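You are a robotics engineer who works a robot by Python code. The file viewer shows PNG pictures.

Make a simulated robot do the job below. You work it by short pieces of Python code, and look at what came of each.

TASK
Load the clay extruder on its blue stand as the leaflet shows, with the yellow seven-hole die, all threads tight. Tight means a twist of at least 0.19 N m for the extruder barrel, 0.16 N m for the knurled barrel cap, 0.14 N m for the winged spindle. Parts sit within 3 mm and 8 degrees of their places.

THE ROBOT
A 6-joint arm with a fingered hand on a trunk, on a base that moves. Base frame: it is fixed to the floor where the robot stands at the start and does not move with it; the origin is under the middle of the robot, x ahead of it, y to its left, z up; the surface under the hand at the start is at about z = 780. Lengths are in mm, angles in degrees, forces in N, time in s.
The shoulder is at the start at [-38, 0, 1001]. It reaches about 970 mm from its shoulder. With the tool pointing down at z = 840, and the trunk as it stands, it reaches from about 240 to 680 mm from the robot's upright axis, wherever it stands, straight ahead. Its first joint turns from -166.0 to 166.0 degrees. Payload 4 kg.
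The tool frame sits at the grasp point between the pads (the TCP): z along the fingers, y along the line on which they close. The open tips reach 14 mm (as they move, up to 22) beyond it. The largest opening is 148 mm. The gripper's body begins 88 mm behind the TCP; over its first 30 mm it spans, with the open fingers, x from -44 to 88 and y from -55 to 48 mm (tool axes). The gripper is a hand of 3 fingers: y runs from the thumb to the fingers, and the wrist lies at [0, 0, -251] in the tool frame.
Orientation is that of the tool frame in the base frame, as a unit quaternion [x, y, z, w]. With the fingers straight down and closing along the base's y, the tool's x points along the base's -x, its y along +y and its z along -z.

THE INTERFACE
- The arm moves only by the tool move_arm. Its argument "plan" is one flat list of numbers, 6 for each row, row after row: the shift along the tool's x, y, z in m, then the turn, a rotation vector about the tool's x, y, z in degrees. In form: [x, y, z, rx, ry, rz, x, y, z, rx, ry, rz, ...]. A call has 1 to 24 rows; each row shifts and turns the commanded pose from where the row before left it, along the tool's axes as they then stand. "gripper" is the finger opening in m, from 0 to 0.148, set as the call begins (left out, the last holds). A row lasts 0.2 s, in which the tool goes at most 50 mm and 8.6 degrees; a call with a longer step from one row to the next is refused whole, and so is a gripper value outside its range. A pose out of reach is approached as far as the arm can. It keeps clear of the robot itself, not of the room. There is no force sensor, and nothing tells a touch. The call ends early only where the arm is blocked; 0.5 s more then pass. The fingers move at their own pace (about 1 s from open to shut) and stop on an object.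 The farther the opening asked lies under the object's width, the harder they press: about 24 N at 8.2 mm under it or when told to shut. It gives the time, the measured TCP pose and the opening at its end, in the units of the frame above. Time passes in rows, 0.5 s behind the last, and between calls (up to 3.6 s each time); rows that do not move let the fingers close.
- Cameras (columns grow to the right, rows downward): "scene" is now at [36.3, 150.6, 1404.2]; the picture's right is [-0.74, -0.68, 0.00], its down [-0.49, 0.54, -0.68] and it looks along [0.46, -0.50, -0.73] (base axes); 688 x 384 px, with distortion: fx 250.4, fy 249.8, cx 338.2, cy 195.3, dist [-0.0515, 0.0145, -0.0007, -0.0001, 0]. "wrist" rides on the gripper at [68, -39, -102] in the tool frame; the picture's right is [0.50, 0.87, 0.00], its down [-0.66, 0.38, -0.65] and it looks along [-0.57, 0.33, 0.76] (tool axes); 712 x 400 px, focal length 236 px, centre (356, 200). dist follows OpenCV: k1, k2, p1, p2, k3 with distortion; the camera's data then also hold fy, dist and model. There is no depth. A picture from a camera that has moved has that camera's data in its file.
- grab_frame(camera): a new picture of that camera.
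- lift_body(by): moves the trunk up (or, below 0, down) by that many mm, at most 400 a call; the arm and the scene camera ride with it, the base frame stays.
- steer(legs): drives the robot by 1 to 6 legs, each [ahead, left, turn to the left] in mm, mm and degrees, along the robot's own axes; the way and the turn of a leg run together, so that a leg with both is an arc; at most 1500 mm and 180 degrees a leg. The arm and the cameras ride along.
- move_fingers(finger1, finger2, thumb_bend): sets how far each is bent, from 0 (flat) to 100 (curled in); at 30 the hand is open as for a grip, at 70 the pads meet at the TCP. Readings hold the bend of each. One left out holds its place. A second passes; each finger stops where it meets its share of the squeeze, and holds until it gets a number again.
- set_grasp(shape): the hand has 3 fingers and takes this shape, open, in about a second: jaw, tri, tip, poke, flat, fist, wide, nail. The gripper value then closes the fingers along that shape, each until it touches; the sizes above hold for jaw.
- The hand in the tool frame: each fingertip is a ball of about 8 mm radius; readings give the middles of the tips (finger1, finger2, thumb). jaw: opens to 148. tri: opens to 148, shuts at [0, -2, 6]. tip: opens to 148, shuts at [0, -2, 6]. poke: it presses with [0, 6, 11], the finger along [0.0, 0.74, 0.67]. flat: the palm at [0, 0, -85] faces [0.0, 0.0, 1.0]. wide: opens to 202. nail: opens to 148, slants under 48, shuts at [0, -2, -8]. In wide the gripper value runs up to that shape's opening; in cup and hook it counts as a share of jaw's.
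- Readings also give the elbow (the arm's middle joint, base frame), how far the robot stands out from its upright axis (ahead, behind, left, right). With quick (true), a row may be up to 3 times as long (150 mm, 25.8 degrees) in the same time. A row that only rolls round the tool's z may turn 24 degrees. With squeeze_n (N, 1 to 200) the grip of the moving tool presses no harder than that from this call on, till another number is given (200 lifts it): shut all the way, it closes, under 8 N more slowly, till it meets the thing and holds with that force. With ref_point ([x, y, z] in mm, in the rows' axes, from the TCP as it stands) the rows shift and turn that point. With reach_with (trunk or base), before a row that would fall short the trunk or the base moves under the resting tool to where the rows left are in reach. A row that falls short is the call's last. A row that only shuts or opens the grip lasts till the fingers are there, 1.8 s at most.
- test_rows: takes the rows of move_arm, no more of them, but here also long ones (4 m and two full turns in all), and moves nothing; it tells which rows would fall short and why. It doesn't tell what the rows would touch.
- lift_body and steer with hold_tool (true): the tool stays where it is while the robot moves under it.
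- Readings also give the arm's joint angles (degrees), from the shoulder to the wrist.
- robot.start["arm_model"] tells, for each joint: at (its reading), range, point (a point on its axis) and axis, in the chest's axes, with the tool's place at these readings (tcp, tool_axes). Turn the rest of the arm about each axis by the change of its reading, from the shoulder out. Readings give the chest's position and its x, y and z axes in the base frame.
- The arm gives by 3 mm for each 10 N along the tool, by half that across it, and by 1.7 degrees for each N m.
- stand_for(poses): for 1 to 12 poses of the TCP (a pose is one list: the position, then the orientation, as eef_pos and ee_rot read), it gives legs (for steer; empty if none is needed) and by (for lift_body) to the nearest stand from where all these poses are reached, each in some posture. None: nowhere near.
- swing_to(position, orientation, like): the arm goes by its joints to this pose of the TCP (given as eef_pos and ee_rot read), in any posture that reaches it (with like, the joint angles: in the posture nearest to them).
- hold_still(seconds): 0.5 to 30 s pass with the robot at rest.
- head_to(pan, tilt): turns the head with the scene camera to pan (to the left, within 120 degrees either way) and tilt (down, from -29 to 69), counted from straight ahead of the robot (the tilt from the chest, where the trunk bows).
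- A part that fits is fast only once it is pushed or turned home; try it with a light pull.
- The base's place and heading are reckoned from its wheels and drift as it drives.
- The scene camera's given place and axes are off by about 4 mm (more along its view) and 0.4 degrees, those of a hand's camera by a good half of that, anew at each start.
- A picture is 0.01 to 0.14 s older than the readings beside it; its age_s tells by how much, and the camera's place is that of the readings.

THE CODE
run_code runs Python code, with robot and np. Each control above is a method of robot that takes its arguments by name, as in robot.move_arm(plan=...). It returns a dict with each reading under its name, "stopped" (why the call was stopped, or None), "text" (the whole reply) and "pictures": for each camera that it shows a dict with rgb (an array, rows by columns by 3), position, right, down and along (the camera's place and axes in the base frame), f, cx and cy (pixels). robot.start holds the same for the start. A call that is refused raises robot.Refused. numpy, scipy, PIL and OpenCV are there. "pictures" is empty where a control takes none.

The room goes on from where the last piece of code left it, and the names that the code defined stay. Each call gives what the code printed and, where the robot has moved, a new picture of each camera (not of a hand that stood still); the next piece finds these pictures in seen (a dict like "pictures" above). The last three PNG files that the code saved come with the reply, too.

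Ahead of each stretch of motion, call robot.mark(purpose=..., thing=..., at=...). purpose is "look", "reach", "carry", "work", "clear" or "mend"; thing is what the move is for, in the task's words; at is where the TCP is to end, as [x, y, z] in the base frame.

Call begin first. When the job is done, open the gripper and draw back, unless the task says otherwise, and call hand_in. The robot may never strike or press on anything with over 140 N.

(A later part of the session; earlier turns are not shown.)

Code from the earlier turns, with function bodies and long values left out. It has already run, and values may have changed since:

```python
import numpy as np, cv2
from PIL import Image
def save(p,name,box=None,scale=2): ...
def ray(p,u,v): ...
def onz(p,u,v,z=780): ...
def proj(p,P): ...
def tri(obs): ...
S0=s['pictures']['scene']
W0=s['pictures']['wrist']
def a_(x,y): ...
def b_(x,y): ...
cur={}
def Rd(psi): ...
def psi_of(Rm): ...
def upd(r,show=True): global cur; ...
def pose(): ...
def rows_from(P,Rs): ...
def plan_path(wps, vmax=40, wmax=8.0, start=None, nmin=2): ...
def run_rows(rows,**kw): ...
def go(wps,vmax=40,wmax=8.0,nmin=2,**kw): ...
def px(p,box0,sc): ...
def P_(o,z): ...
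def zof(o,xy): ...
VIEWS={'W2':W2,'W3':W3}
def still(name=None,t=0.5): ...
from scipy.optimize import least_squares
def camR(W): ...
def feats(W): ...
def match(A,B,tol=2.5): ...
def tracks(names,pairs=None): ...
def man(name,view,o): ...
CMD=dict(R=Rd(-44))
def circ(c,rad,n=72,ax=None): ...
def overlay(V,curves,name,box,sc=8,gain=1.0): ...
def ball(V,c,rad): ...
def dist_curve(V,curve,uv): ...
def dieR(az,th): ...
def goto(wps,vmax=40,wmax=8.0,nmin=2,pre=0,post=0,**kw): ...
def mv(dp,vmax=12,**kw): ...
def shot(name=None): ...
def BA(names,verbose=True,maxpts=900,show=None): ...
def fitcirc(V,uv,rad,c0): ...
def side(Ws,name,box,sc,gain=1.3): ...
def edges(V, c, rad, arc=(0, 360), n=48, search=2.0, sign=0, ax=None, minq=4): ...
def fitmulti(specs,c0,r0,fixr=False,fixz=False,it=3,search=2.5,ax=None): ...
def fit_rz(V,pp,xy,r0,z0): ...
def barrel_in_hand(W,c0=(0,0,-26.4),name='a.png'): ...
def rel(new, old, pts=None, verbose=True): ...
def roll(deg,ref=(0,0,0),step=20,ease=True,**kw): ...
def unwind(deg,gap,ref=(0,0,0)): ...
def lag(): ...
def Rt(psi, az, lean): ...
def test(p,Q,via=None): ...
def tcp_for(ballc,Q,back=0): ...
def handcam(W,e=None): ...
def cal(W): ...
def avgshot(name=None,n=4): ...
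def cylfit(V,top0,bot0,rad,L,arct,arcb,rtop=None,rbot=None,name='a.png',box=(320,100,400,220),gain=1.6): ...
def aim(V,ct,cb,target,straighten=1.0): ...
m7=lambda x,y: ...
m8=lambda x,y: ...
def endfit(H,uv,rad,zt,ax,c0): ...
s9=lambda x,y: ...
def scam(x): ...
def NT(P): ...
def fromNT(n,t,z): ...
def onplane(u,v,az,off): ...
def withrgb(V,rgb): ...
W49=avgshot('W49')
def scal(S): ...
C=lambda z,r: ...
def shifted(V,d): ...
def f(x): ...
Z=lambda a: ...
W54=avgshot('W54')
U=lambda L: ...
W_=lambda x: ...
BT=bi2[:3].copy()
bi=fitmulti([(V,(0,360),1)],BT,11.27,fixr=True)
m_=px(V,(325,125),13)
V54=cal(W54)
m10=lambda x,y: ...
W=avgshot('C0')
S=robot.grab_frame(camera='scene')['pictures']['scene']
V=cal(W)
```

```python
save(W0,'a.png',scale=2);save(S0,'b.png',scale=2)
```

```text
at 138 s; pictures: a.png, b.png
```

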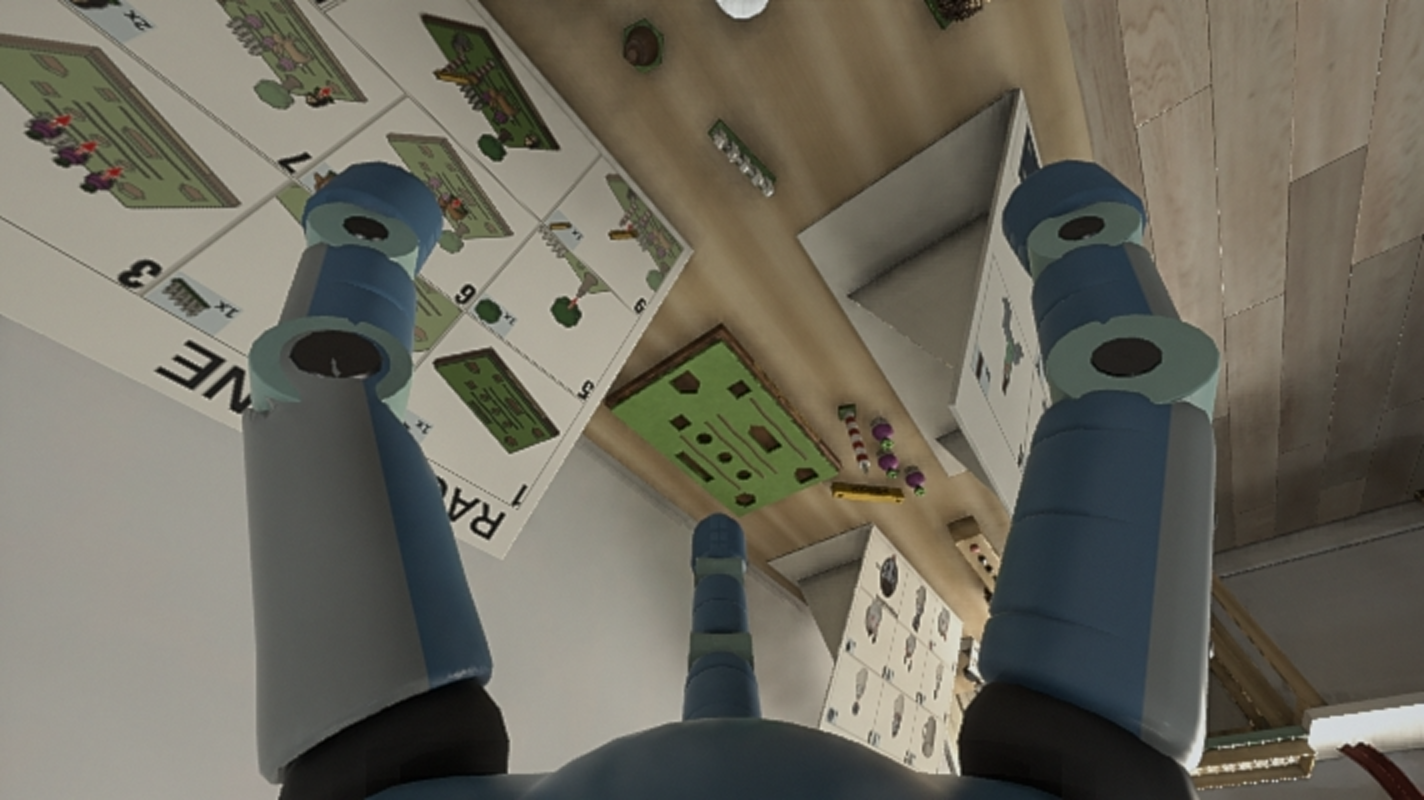

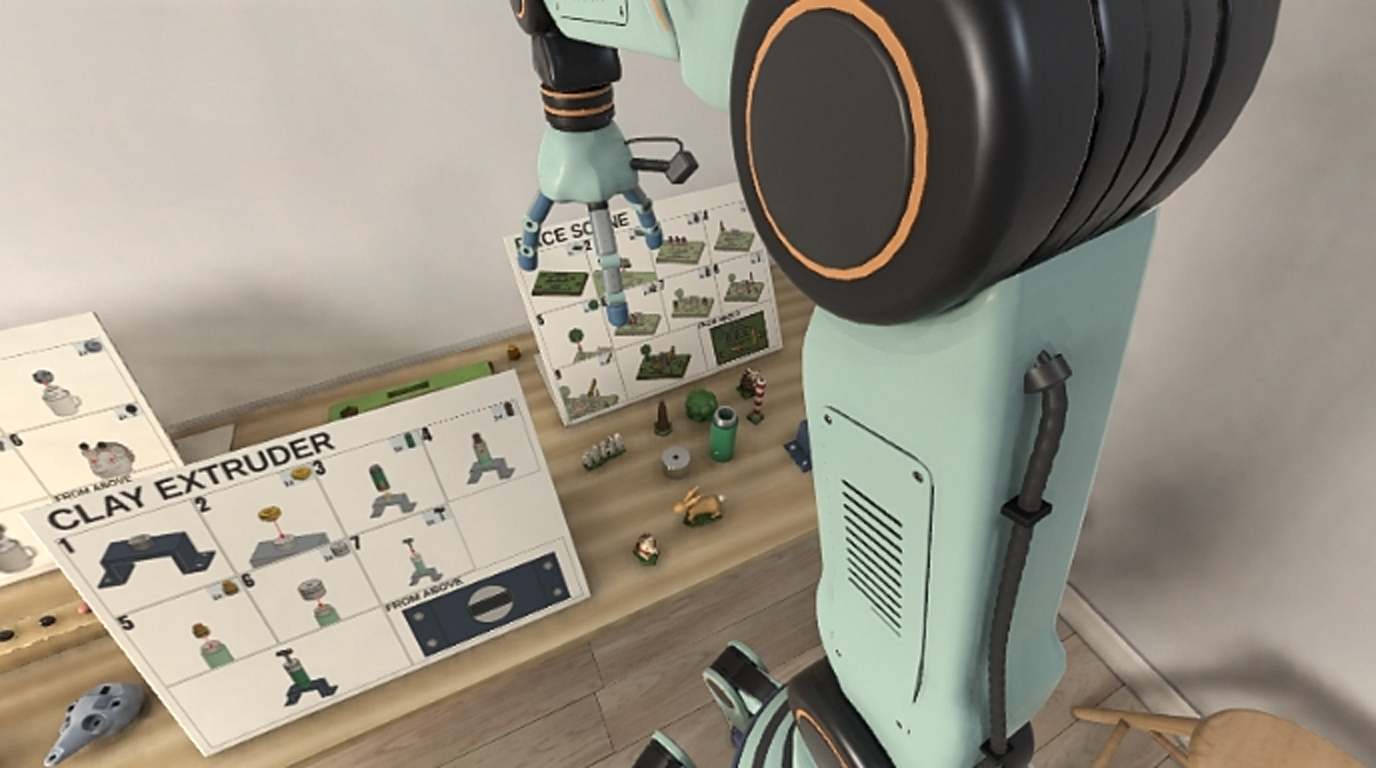

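```python
save(S0,'a.png',box=(80,250,240,365),scale=8)
for k in ['W49','W50','W2','W22']:
    pass
save(W49,'b.png',scale=2)
```

```text
at 138 s; pictures: a.png, b.png
```

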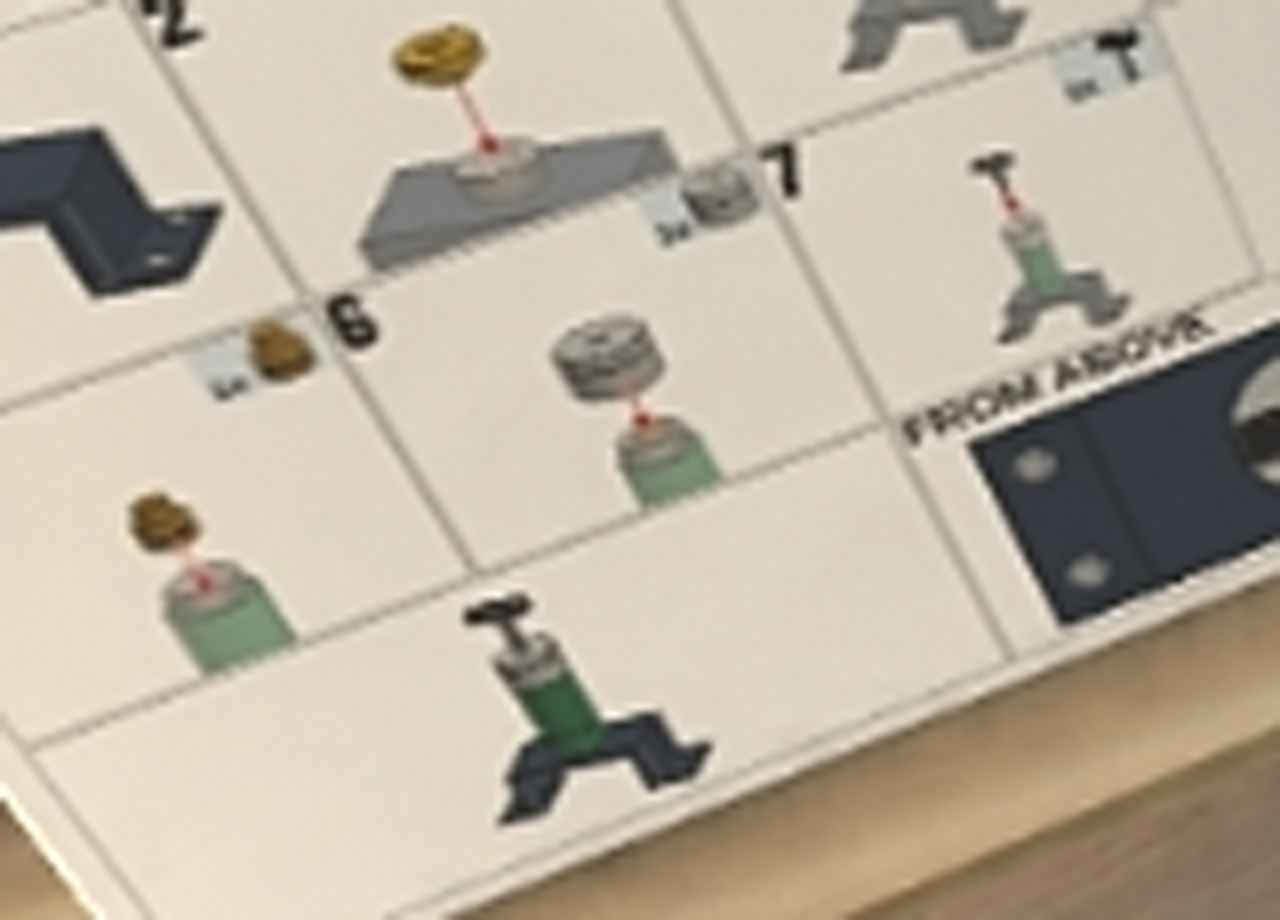

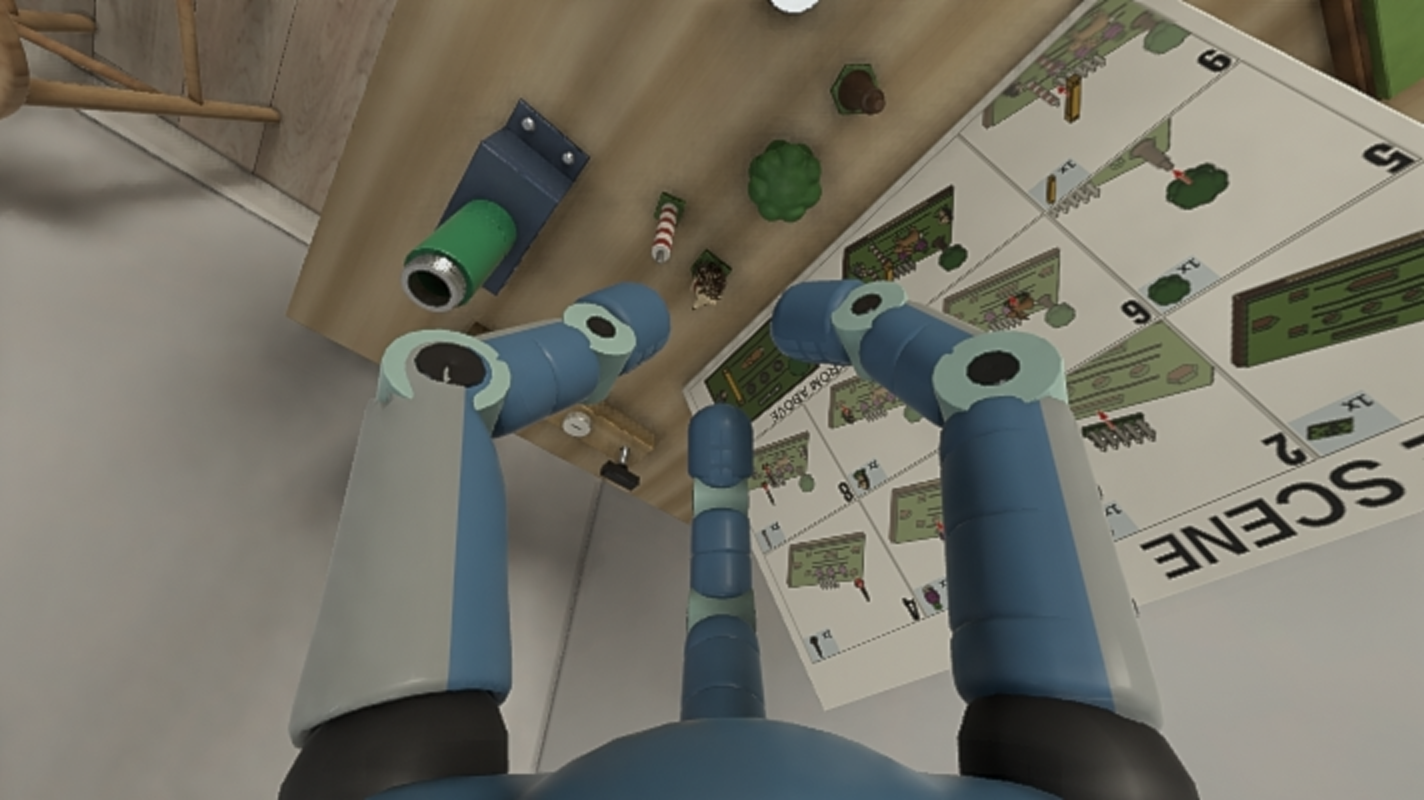

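```python
V=cal(VIEWS['C0']);SV=scal(VIEWS['SC0'])
f=px(V,(535,105),10)
print(onz(*f(512,440),808),onz(SV,355.8,261.7,808))
x=fitmulti([(V,(0,360),0)],np.r_[onz(*f(512,440),808)],20,fixz=True)
xb=fitmulti([(V,(0,360),1)],np.r_[181,-356.4,921.3],11.27,fixr=True)
overlay(V,[circ(x[:3],x[3]),circ(x[:3]-[0,0,28],x[3]),circ(x[:3],4,24)],'a.png',(535,105,625,185),sc=10)
overlay(SV,[circ(x[:3],x[3]),circ(x[:3]-[0,0,28],x[3]),circ(x[:3],4,24)],'b.png',(335,240,380,290),sc=16)
print(V['P'],psi_of(V['Q']))
test([326.3,-159.5,800],Rd(-20),via=[([181,-356.4,960],Rd(-50)),([326.3,-159.5,900],Rd(-20))])
```

```text
[ 325.371 -157.642  808.   ] [ 325.834 -158.079  808.   ]
  fit [ 324.93 -157.78  808.     20.17] n [48] rms 0.27
  fit [ 180.76 -355.79  921.41   11.27] n [48] rms 0.11
[ 180.565 -355.902  934.698] -55.247617085573225
every row is in reach
fingertips at the last pose, as now bent (base frame): [[310.0, -140.0, 794.0], [350.0, -155.0, 794.0], [318.0, -180.0, 794.0]]
at 138 s; pictures: scene, wrist, a.png, b.png
```

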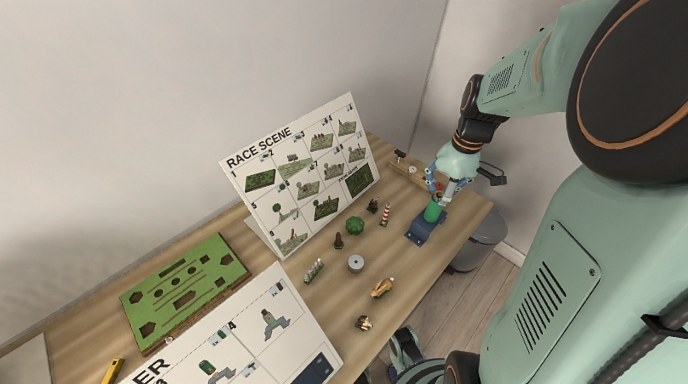

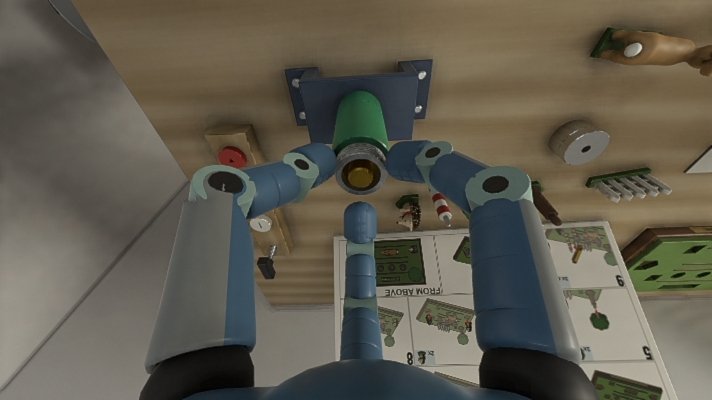

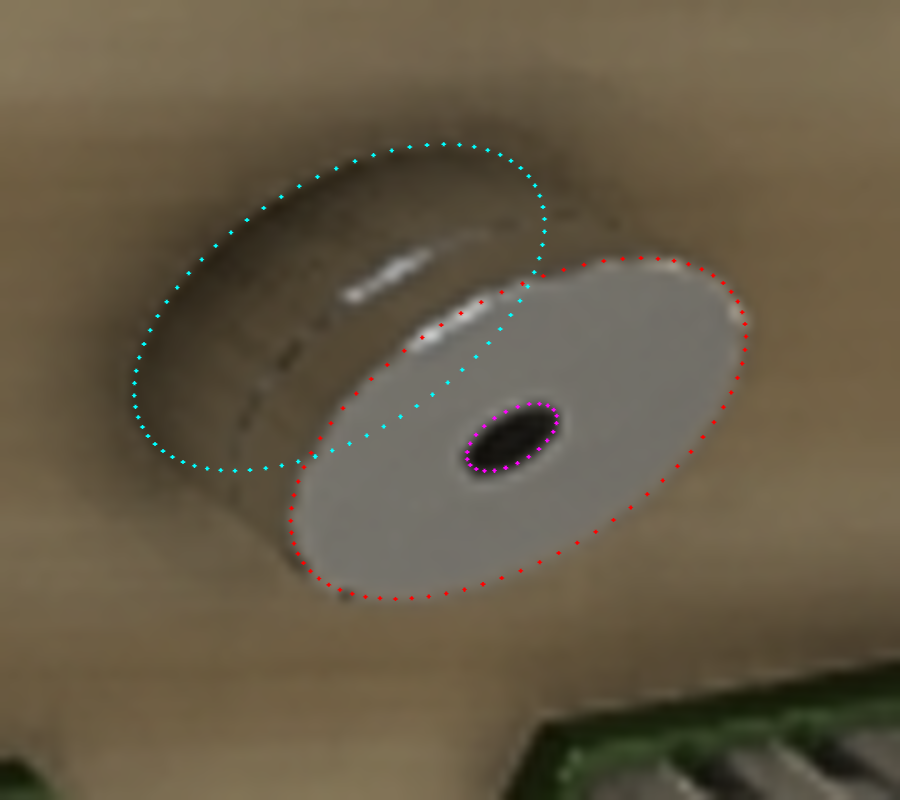

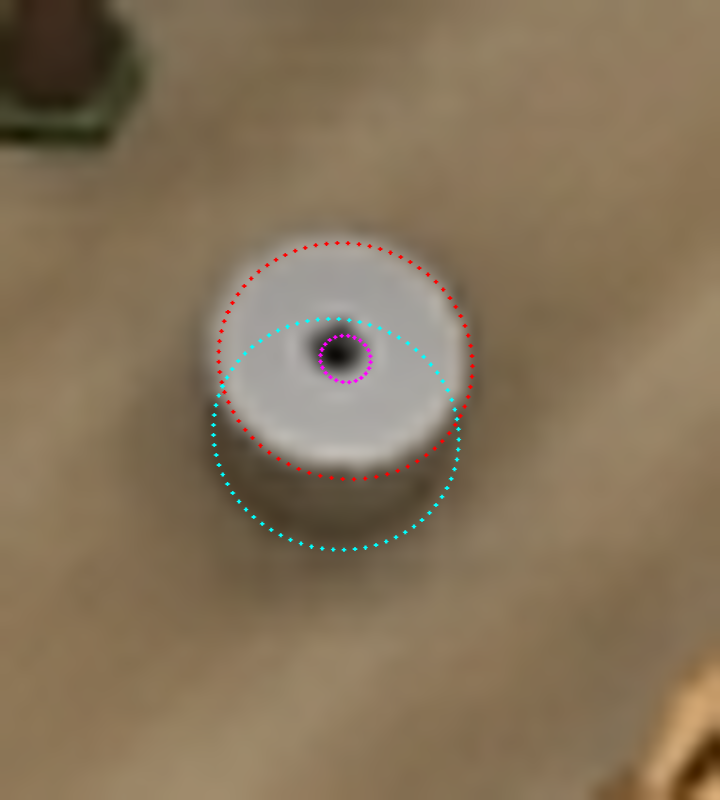

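```python
CAP=np.array([325.4,-158.3,808.])
CMD['P']=V['P'].copy()
robot.mark(purpose='reach',thing='knurled barrel cap',at=[325.4,-158.3,800])
r=goto([([184,-352,958],Rd(-52)),([262,-248,948],Rd(-32)),([319,-166,890],Rd(-14)),([325.4,-158.3,835],Rd(-12))],vmax=42,gripper=0.060)
W=avgshot('C1');V=cal(W)
x=fitmulti([(V,(0,360),0)],CAP,20.1,fixz=True)
x2=fitmulti([(V,(0,360),0)],CAP,20.1,fixr=True)
overlay(V,[circ(x[:3],x[3]),circ(x[:3]-[0,0,28],x[3]),circ(x[:3],4,24)],'a.png',(290,90,430,220),sc=7)
print(V['P'],psi_of(V['Q']),V['Q'].apply([0,0,1]));print(cur['text'])
```

```text
t 140.2 pos [327.7, -157.5, 836.0] psi -11.93 zax [0.0022, 0.0018, -1.0] gap 60.3 j [-6.2, 1.1, 0.0, 135.5, -1.7, 32.1, -114.3] stop None # 0
   tips [[32.6, 18.7, 5.7], [-31.6, 18.9, 6.6], [-0.7, -37.6, 5.6]] bend [54.0, 54.0, 54.0]
   cmd [ 325.4 -158.3  835. ]
  fit [ 326.96 -156.78  808.     20.24] n [48] rms 0.36
  fit [ 326.47 -156.97  808.85   20.1 ] n [48] rms 0.36
[ 327.892 -157.276  836.052] -12.013579429229845 [ 0.003  0.003 -1.   ]
time: 140.2
eef_pos: [327.7, -157.5, 836.0]
ee_rot: [0.104, 0.995, 0.001, 0.001]
finger_gap: 60.3
shape: jaw
bend: [54.0, 54.0, 54.0]
fingertips: [[32.6, 18.7, 5.7], [-31.6, 18.9, 6.6], [-0.7, -37.6, 5.6]]
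joint angles: [-6.2, 1.1, 0.0, 135.5, -1.7, 32.1, -114.3]
elbow: [151.5, -32.6, 1358.6]
joints allow a turn about the tool's z of: [280.0, -60.0]
trunk travel left (down, up): [-150.0, 167.0]
robot x, y, heading: [92.5, 22.5, -43.8]
stands out: [346.0, 316.0, 355.0, 260.0]
chest position: [42.7, 67.4, 1007.0]
chest axes: [[0.7066, -0.6799, -0.1961], [0.6934, 0.7206, 0.0], [0.1413, -0.136, 0.9806]]
head pan, tilt: [-22.0, 50.0]
at 140 s; pictures: scene, wrist, a.png
```

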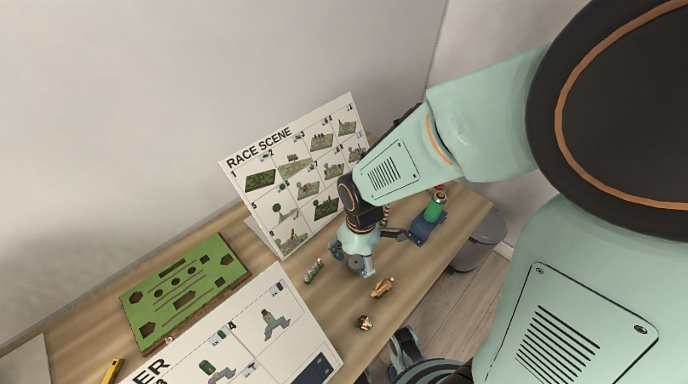

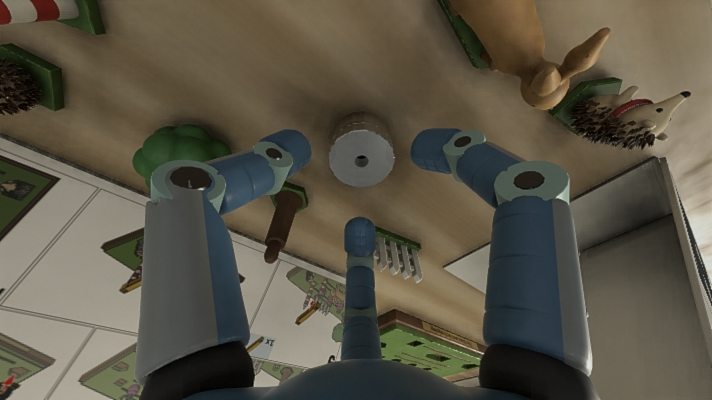

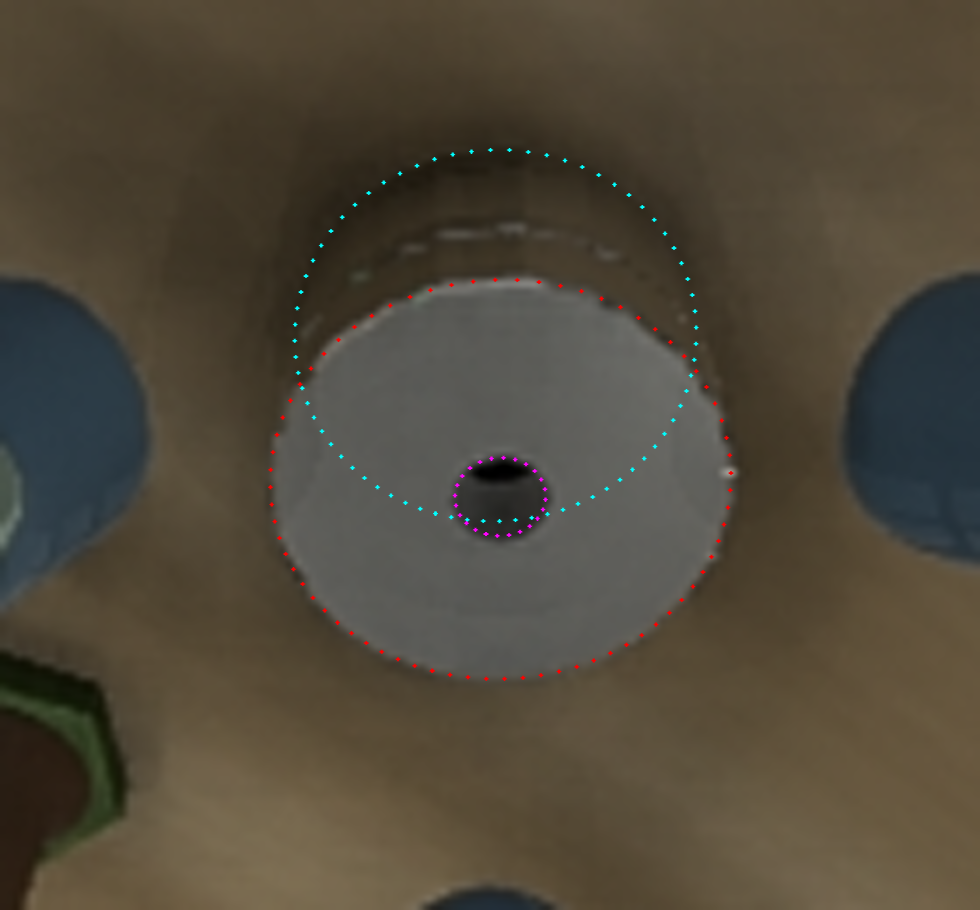

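```python
CMD['P']=V['P'].copy()
tp=tcp_for([326.9,-156.8,793.8],Rd(-12))
r=goto([(tp,Rd(-12))],vmax=16)
W=shot('C2');V=cal(W);print(V['P'])
r=run_rows([[0]*6],gripper=0.0,squeeze_n=12)
W=avgshot('C3');V=cal(W);print(V['P'])
x=fitmulti([(V,(0,360),0)],[326.9,-156.8,808.3],20.1,fixr=True,search=3)
overlay(V,[circ(x[:3],x[3]),circ(x[:3]-[0,0,28],x[3]),circ(x[:3],4,24)],'a.png',(280,140,440,290),sc=6)
```

```text
t 141.2 pos [325.1, -156.4, 798.8] psi -12.06 zax [0.0022, 0.0018, -1.0] gap 60.3 j [-5.9, 6.3, 0.0, 137.4, -2.0, 25.0, -114.2] stop None # 0
   tips [[32.6, 18.7, 5.7], [-31.6, 18.9, 6.6], [-0.7, -37.6, 5.6]] bend [54.0, 54.0, 54.0]
   cmd [ 326.71 -156.25  799.5 ]
[ 324.678 -156.182  798.627]
t 142.7 pos [325.0, -156.3, 799.1] psi -12.06 zax [0.0022, 0.0018, -1.0] gap 38.0 j [-5.9, 6.3, 0.0, 137.4, -2.0, 25.0, -114.2] stop None # 0
   tips [[20.9, 11.9, 6.2], [-23.5, 12.7, 6.5], [-0.2, -26.8, 5.0]] bend [61.0, 60.0, 59.0]
[ 324.53  -156.041  798.926]
  fit [ 325.13 -157.42  808.05   20.1 ] n [44] rms 0.39
at 143 s; pictures: scene, wrist, a.png
```

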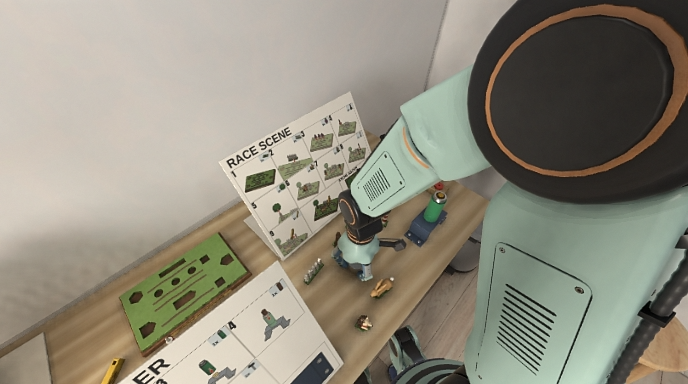

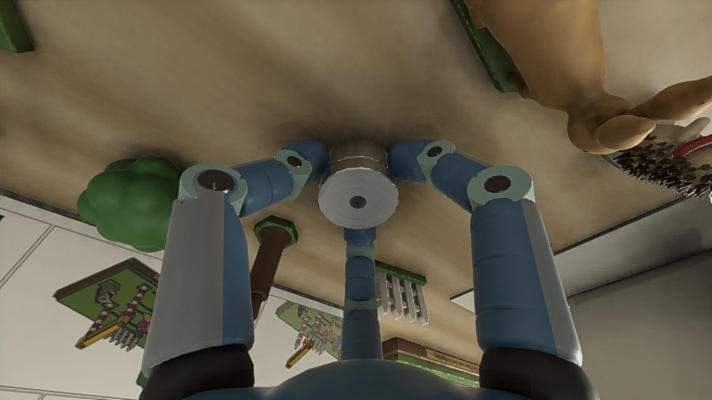

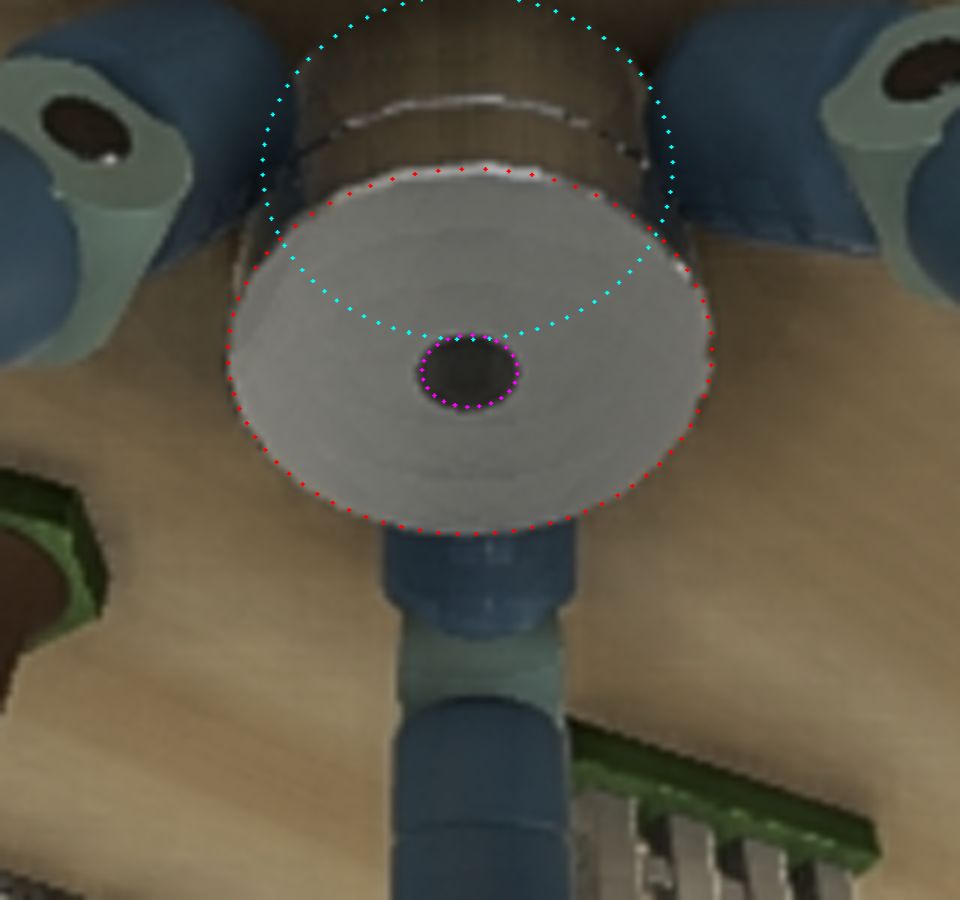

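```python
CAPT=V['Q'].inv().apply(x[:3]-V['P']);print('cap top in tool',CAPT)
CMD['P']=V['P'].copy()
Q=Rd(-10);off=Q.apply(CAPT);tp=np.r_[np.array([180.9,-356.1])-off[:2],961.]
robot.mark(purpose='carry',thing='knurled barrel cap',at=[float(tp[0]),float(tp[1]),934])
r=goto([([323,-158,845],Rd(-12)),([298,-195,925],Rd(-12)),([232,-287,972],Rd(-11)),(tp+[4,5,8],Q),(tp,Q)],vmax=40)
W=avgshot('C4');V=cal(W);print(V['P'],V['Q'].apply([0,0,1]))
x=fitmulti([(V,(0,360),0)],V['P']+V['Q'].apply(CAPT),20.1,fixr=True,search=3)
print('cap top in tool',V['Q'].inv().apply(x[:3]-V['P']))
B0=np.array([180.9,-356.1,921.3])
overlay(V,[circ(x[:3],x[3]),circ(x[:3]-[0,0,27.8],x[3]),circ(B0,15),circ(B0-[0,0,12],19)],'a.png',(300,70,420,240),sc=6,gain=1.3)
save(W,'b.png',box=(310,80,410,170),scale=10)
```

```text
cap top in tool [-0.904 -1.186 -9.123]
t 145.2 pos [181.5, -358.7, 961.0] psi -9.87 zax [0.0005, 0.006, -1.0] gap 37.0 j [33.8, 1.3, 0.0, 110.7, 7.5, 59.1, -161.1] stop None # 0
   tips [[20.8, 11.8, 4.5], [-21.6, 12.3, 5.6], [0.0, -25.4, 4.4]] bend [62.0, 61.0, 59.0]
   cmd [ 180.22 -354.78  961.  ]
[ 181.208 -358.116  962.023] [ 0.002  0.007 -1.   ]
  fit [ 181.41 -359.98  971.94   20.1 ] n [44] rms 0.40
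cap top in tool [-0.532 -1.73  -9.928]
at 145 s; pictures: scene, wrist, a.png, b.png
```

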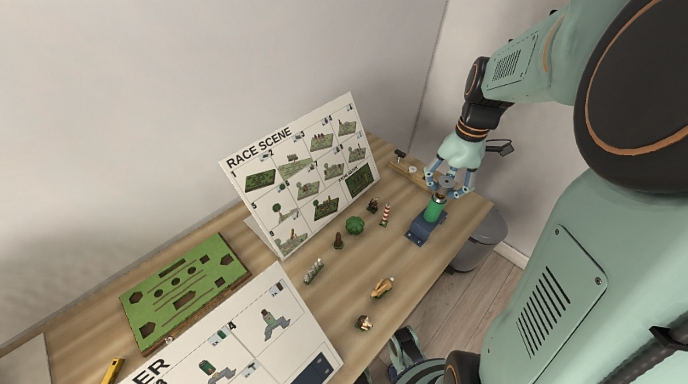

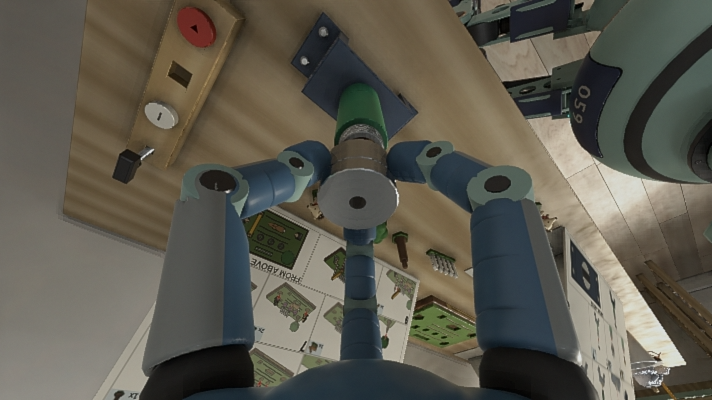

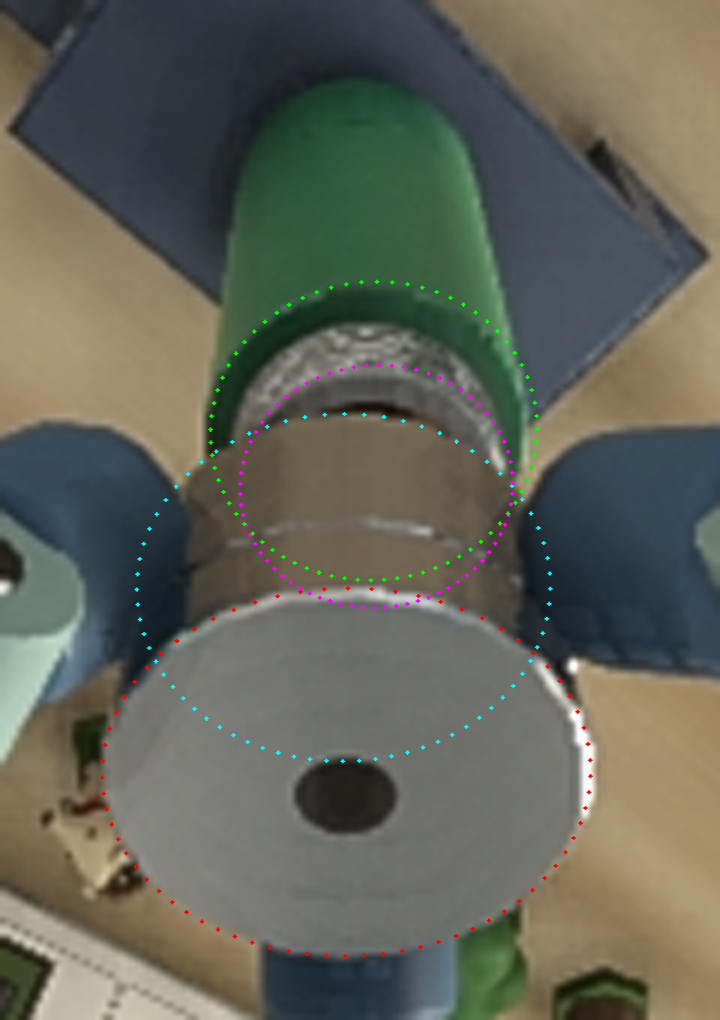

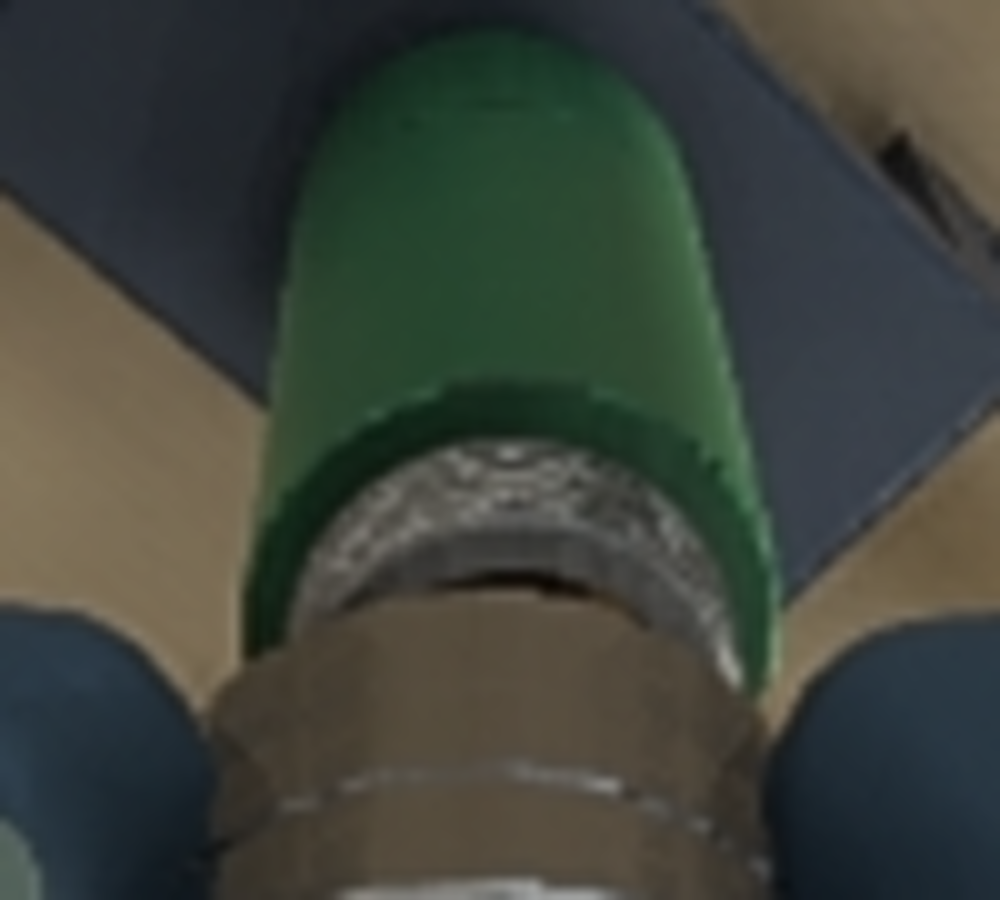

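```python
def barrelfit(V,c0,arc=(190,350),search=2.5):
    x=np.array(c0[:2],float)
    for k in range(3):
        s=search if k==0 else 1.2
        e1=edges(V,np.r_[x,909.3],15,arc,n=72,search=s,sign=-1)
        e2=edges(V,np.r_[x,909.3],19,[(160,200),(340,380)],n=72,search=s,sign=1)
        e3=edges(V,np.r_[x,909.3],19,(235,305),n=72,search=s,sign=1,minq=2)
        def f(y): return np.r_[dist_curve(V,circ(np.r_[y,909.3],15,180),e1),dist_curve(V,circ(np.r_[y,909.3],19,180),np.r_[e2,e3])]
        o=least_squares(f,x,loss='soft_l1',f_scale=0.25);x=o.x
    print('  barrel',x.round(2),len(e1),len(e2),len(e3),'rms %.2f'%np.sqrt(np.mean(o.fun**2)));return x
W=avgshot('C4b');V=cal(W)
b=barrelfit(V,[181.5,-357.2])
xh=fitmulti([(V,(0,360),1)],x[:3],4.2,fixz=True)
xf=fitmulti([(V,(0,180),0)],x[:3],20.1,fixz=True)
overlay(V,[circ(np.r_[b,909.3],15),circ(np.r_[b,909.3],19),circ(np.r_[b,921.3],15),circ(np.r_[b,921.3],11.27),circ(xh[:3]-[0,0,27.8],20),circ(xh[:3]-[0,0,10],20)],'a.png',(315,105,405,185),sc=12,gain=1.3)
side([W],'b.png',(305,130,415,240),9,gain=1.6)
```

```text
barrel [ 181.93 -356.85] 30 15 13 rms 0.46
  fit [ 181.85 -359.89  971.94    4.21] n [48] rms 0.10
  fit [ 181.79 -359.85  971.94   19.83] n [24] rms 0.39
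at 145 s; pictures: a.png, b.png
```

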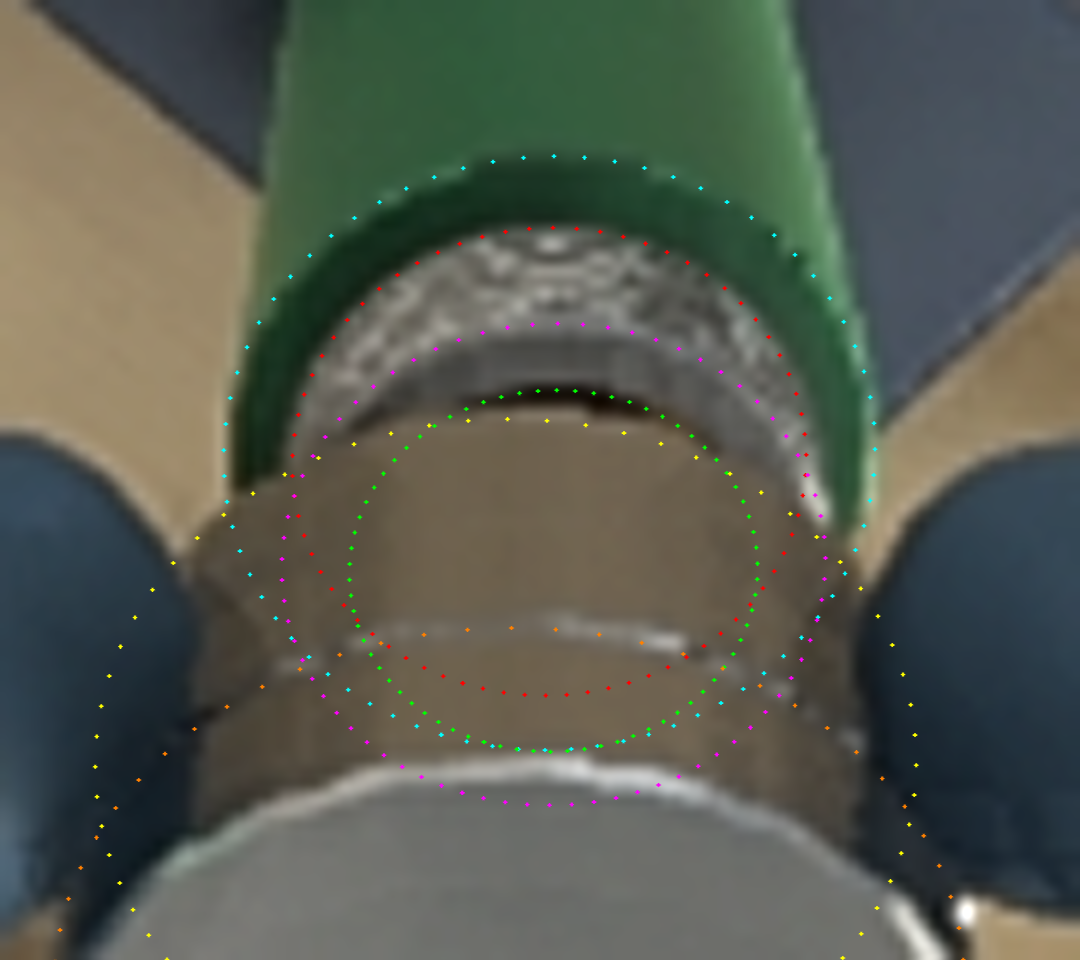

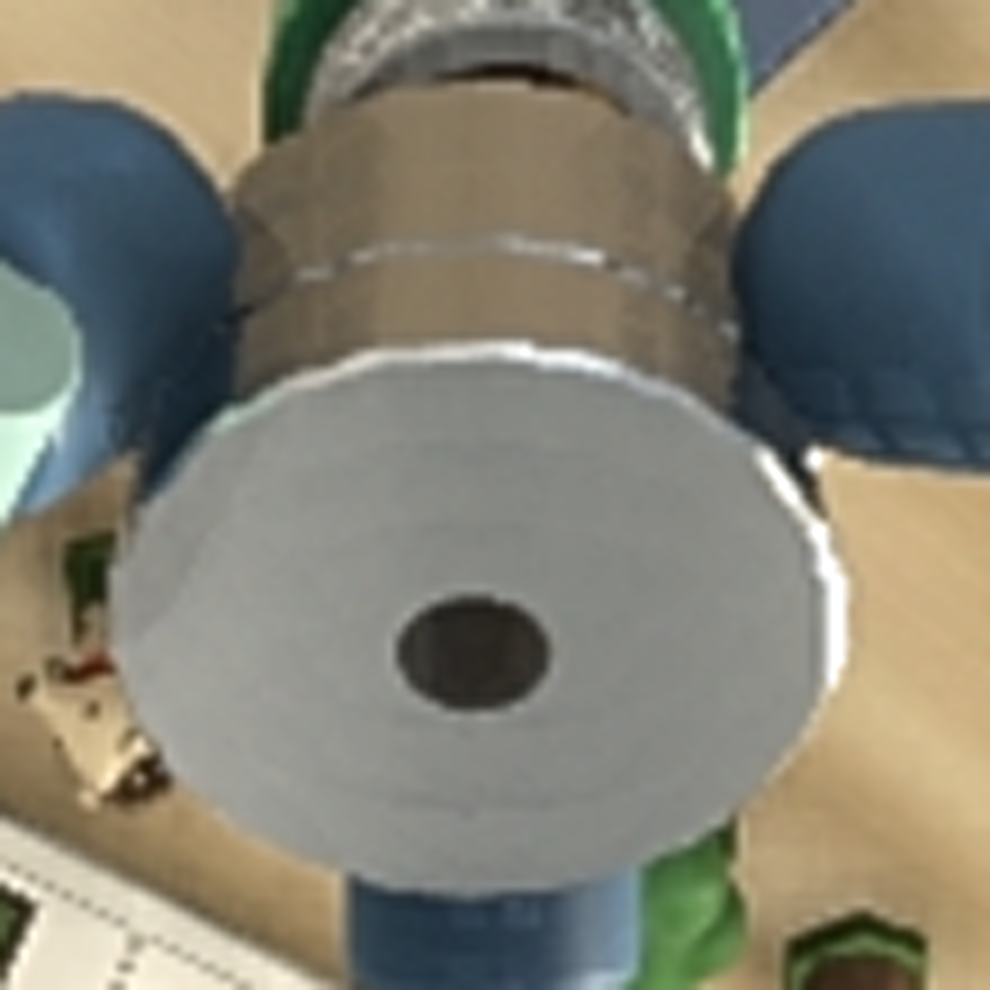

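```python
ims=[]
for k in ['C3','C4b']:
    im=VIEWS[k]['rgb'][130:240,305:415].astype(float);im=np.clip((im/255)**0.7*255*1.3,0,255).astype(np.uint8)
    ims.append(cv2.resize(im,None,fx=7,fy=7,interpolation=cv2.INTER_CUBIC))
Image.fromarray(np.hstack(ims)).save('a.png')
for k in ['C3','C4b']:
    H=handcam(VIEWS[k])
    xh_=fitmulti([(H,(0,360),1)],[-0.8,-1.5,-9.5],4.2,fixz=True)
    xo_=fitmulti([(H,(0,360),0)],xh_[:3],20.1,fixz=True)
    g=VIEWS[k]['rgb'].astype(float).sum(2)/3
    print(np.round(g[134:174,356:361].mean(1)).astype(int))
```

```text
fit [-0.9  -1.4  -9.5   4.21] n [48] rms 0.09
  fit [-0.47 -1.47 -9.5  20.05] n [48] rms 0.41
[ 41  39  37  36  34  33  35  36  38  41  44  46  49  50  50  50  51  53
  55  57  56  65 115  74  55  56  57  58  60  61  62  59  63 116 150 107
  99  99 100 101]
  fit [-1.27 -1.37 -9.5   4.22] n [48] rms 0.10
  fit [-0.95 -1.71 -9.5  20.17] n [47] rms 0.53
[ 58  61  64  31  26  79  76  73  73  73  73  73  73  73  74  73  73  73
  73  73  73  73  77  78  74  73  73  73  73  73  73  73  72  77 124 120
  82  79  82  82]
at 145 s; pictures: a.png
```

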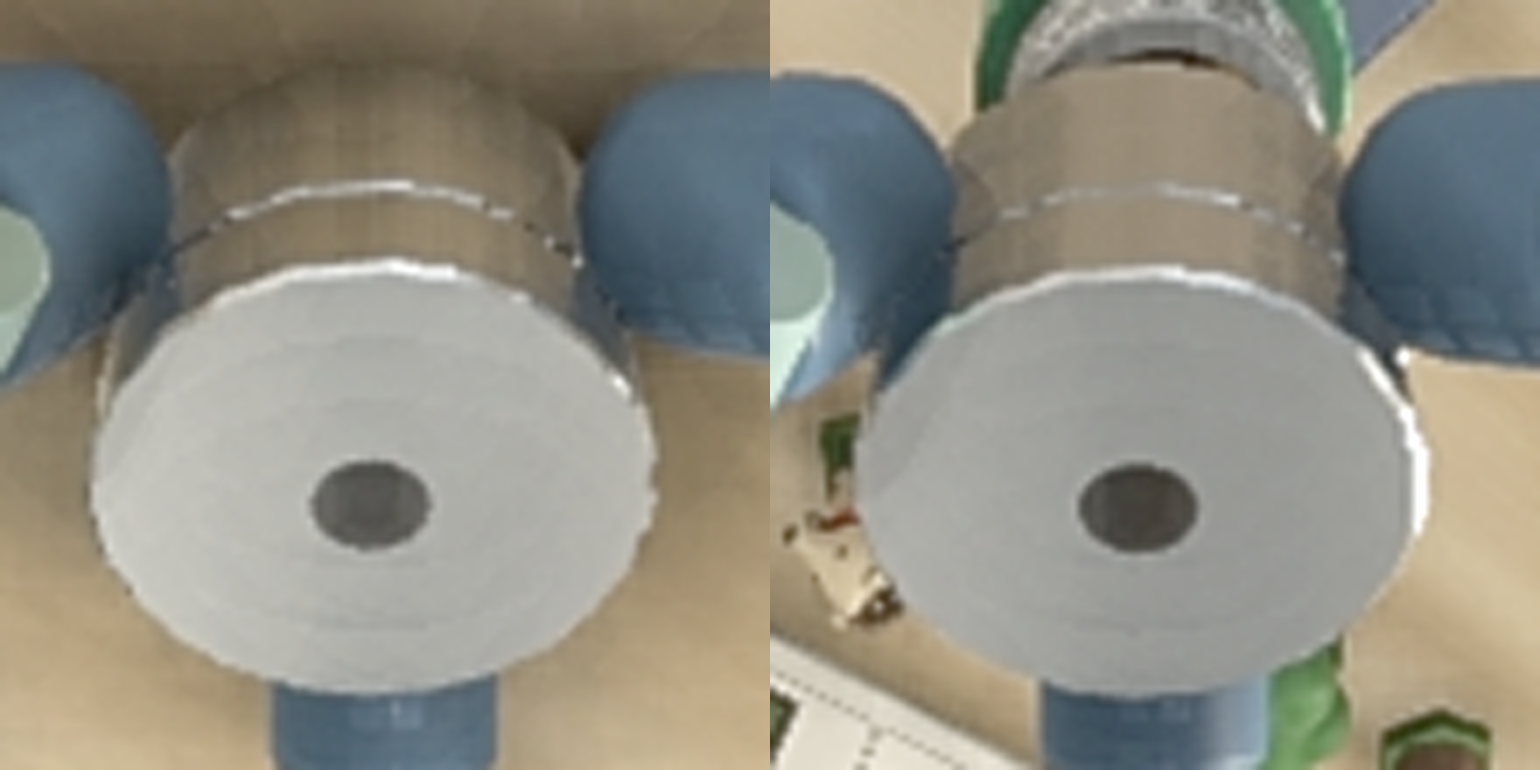

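```python
CMD['P']=V['P'].copy()
r=goto([(CMD['P']+[-0.1,2.6,-9],None),(CMD['P']+[-0.1,3.0,-19.5],None)],vmax=9)
def capview(name,zt=-9.6,b0=(181.7,-356.7)):
    W=avgshot(name);V=cal(W);H=handcam(W)
    xh_=fitmulti([(H,(0,360),1)],[-1.2,-1.4,zt],4.2,fixz=True)
    c=V['P']+V['Q'].apply(xh_[:3]);print('  cap top',c.round(2),'P',V['P'].round(2),'zax',V['Q'].apply([0,0,1]).round(4))
    return W,V,c
W,V,c=capview('C5')
bb=fitmulti([(V,(215,325),1)],[181.9,-356.85,909.3],19,fixr=True,fixz=True)
overlay(V,[circ(np.r_[bb[:2],909.3],15),circ(np.r_[bb[:2],909.3],19),circ(np.r_[bb[:2],841],19),circ(c-[0,0,27.8],20.4)],'a.png',(315,80,405,185),sc=10,gain=1.3)
```

```text
t 146.0 pos [181.3, -355.2, 942.1] psi -10.10 zax [0.0005, 0.006, -1.0] gap 37.0 j [33.4, 2.3, 0.0, 113.1, 7.6, 55.7, -161.1] stop None # 0
   tips [[20.8, 11.8, 4.5], [-21.6, 12.3, 5.6], [0.0, -25.4, 4.4]] bend [62.0, 61.0, 59.0]
   cmd [ 181.11 -355.12  942.52]
  fit [-1.18 -1.42 -9.6   4.21] n [48] rms 0.10
  cap top [ 181.18 -356.35  951.85] P [ 180.27 -354.7   942.25] zax [ 0.001  0.005 -1.   ]
  fit [ 182.   -355.85  909.3    19.  ] n [14] rms 0.36
at 146 s; pictures: scene, wrist, a.png
```

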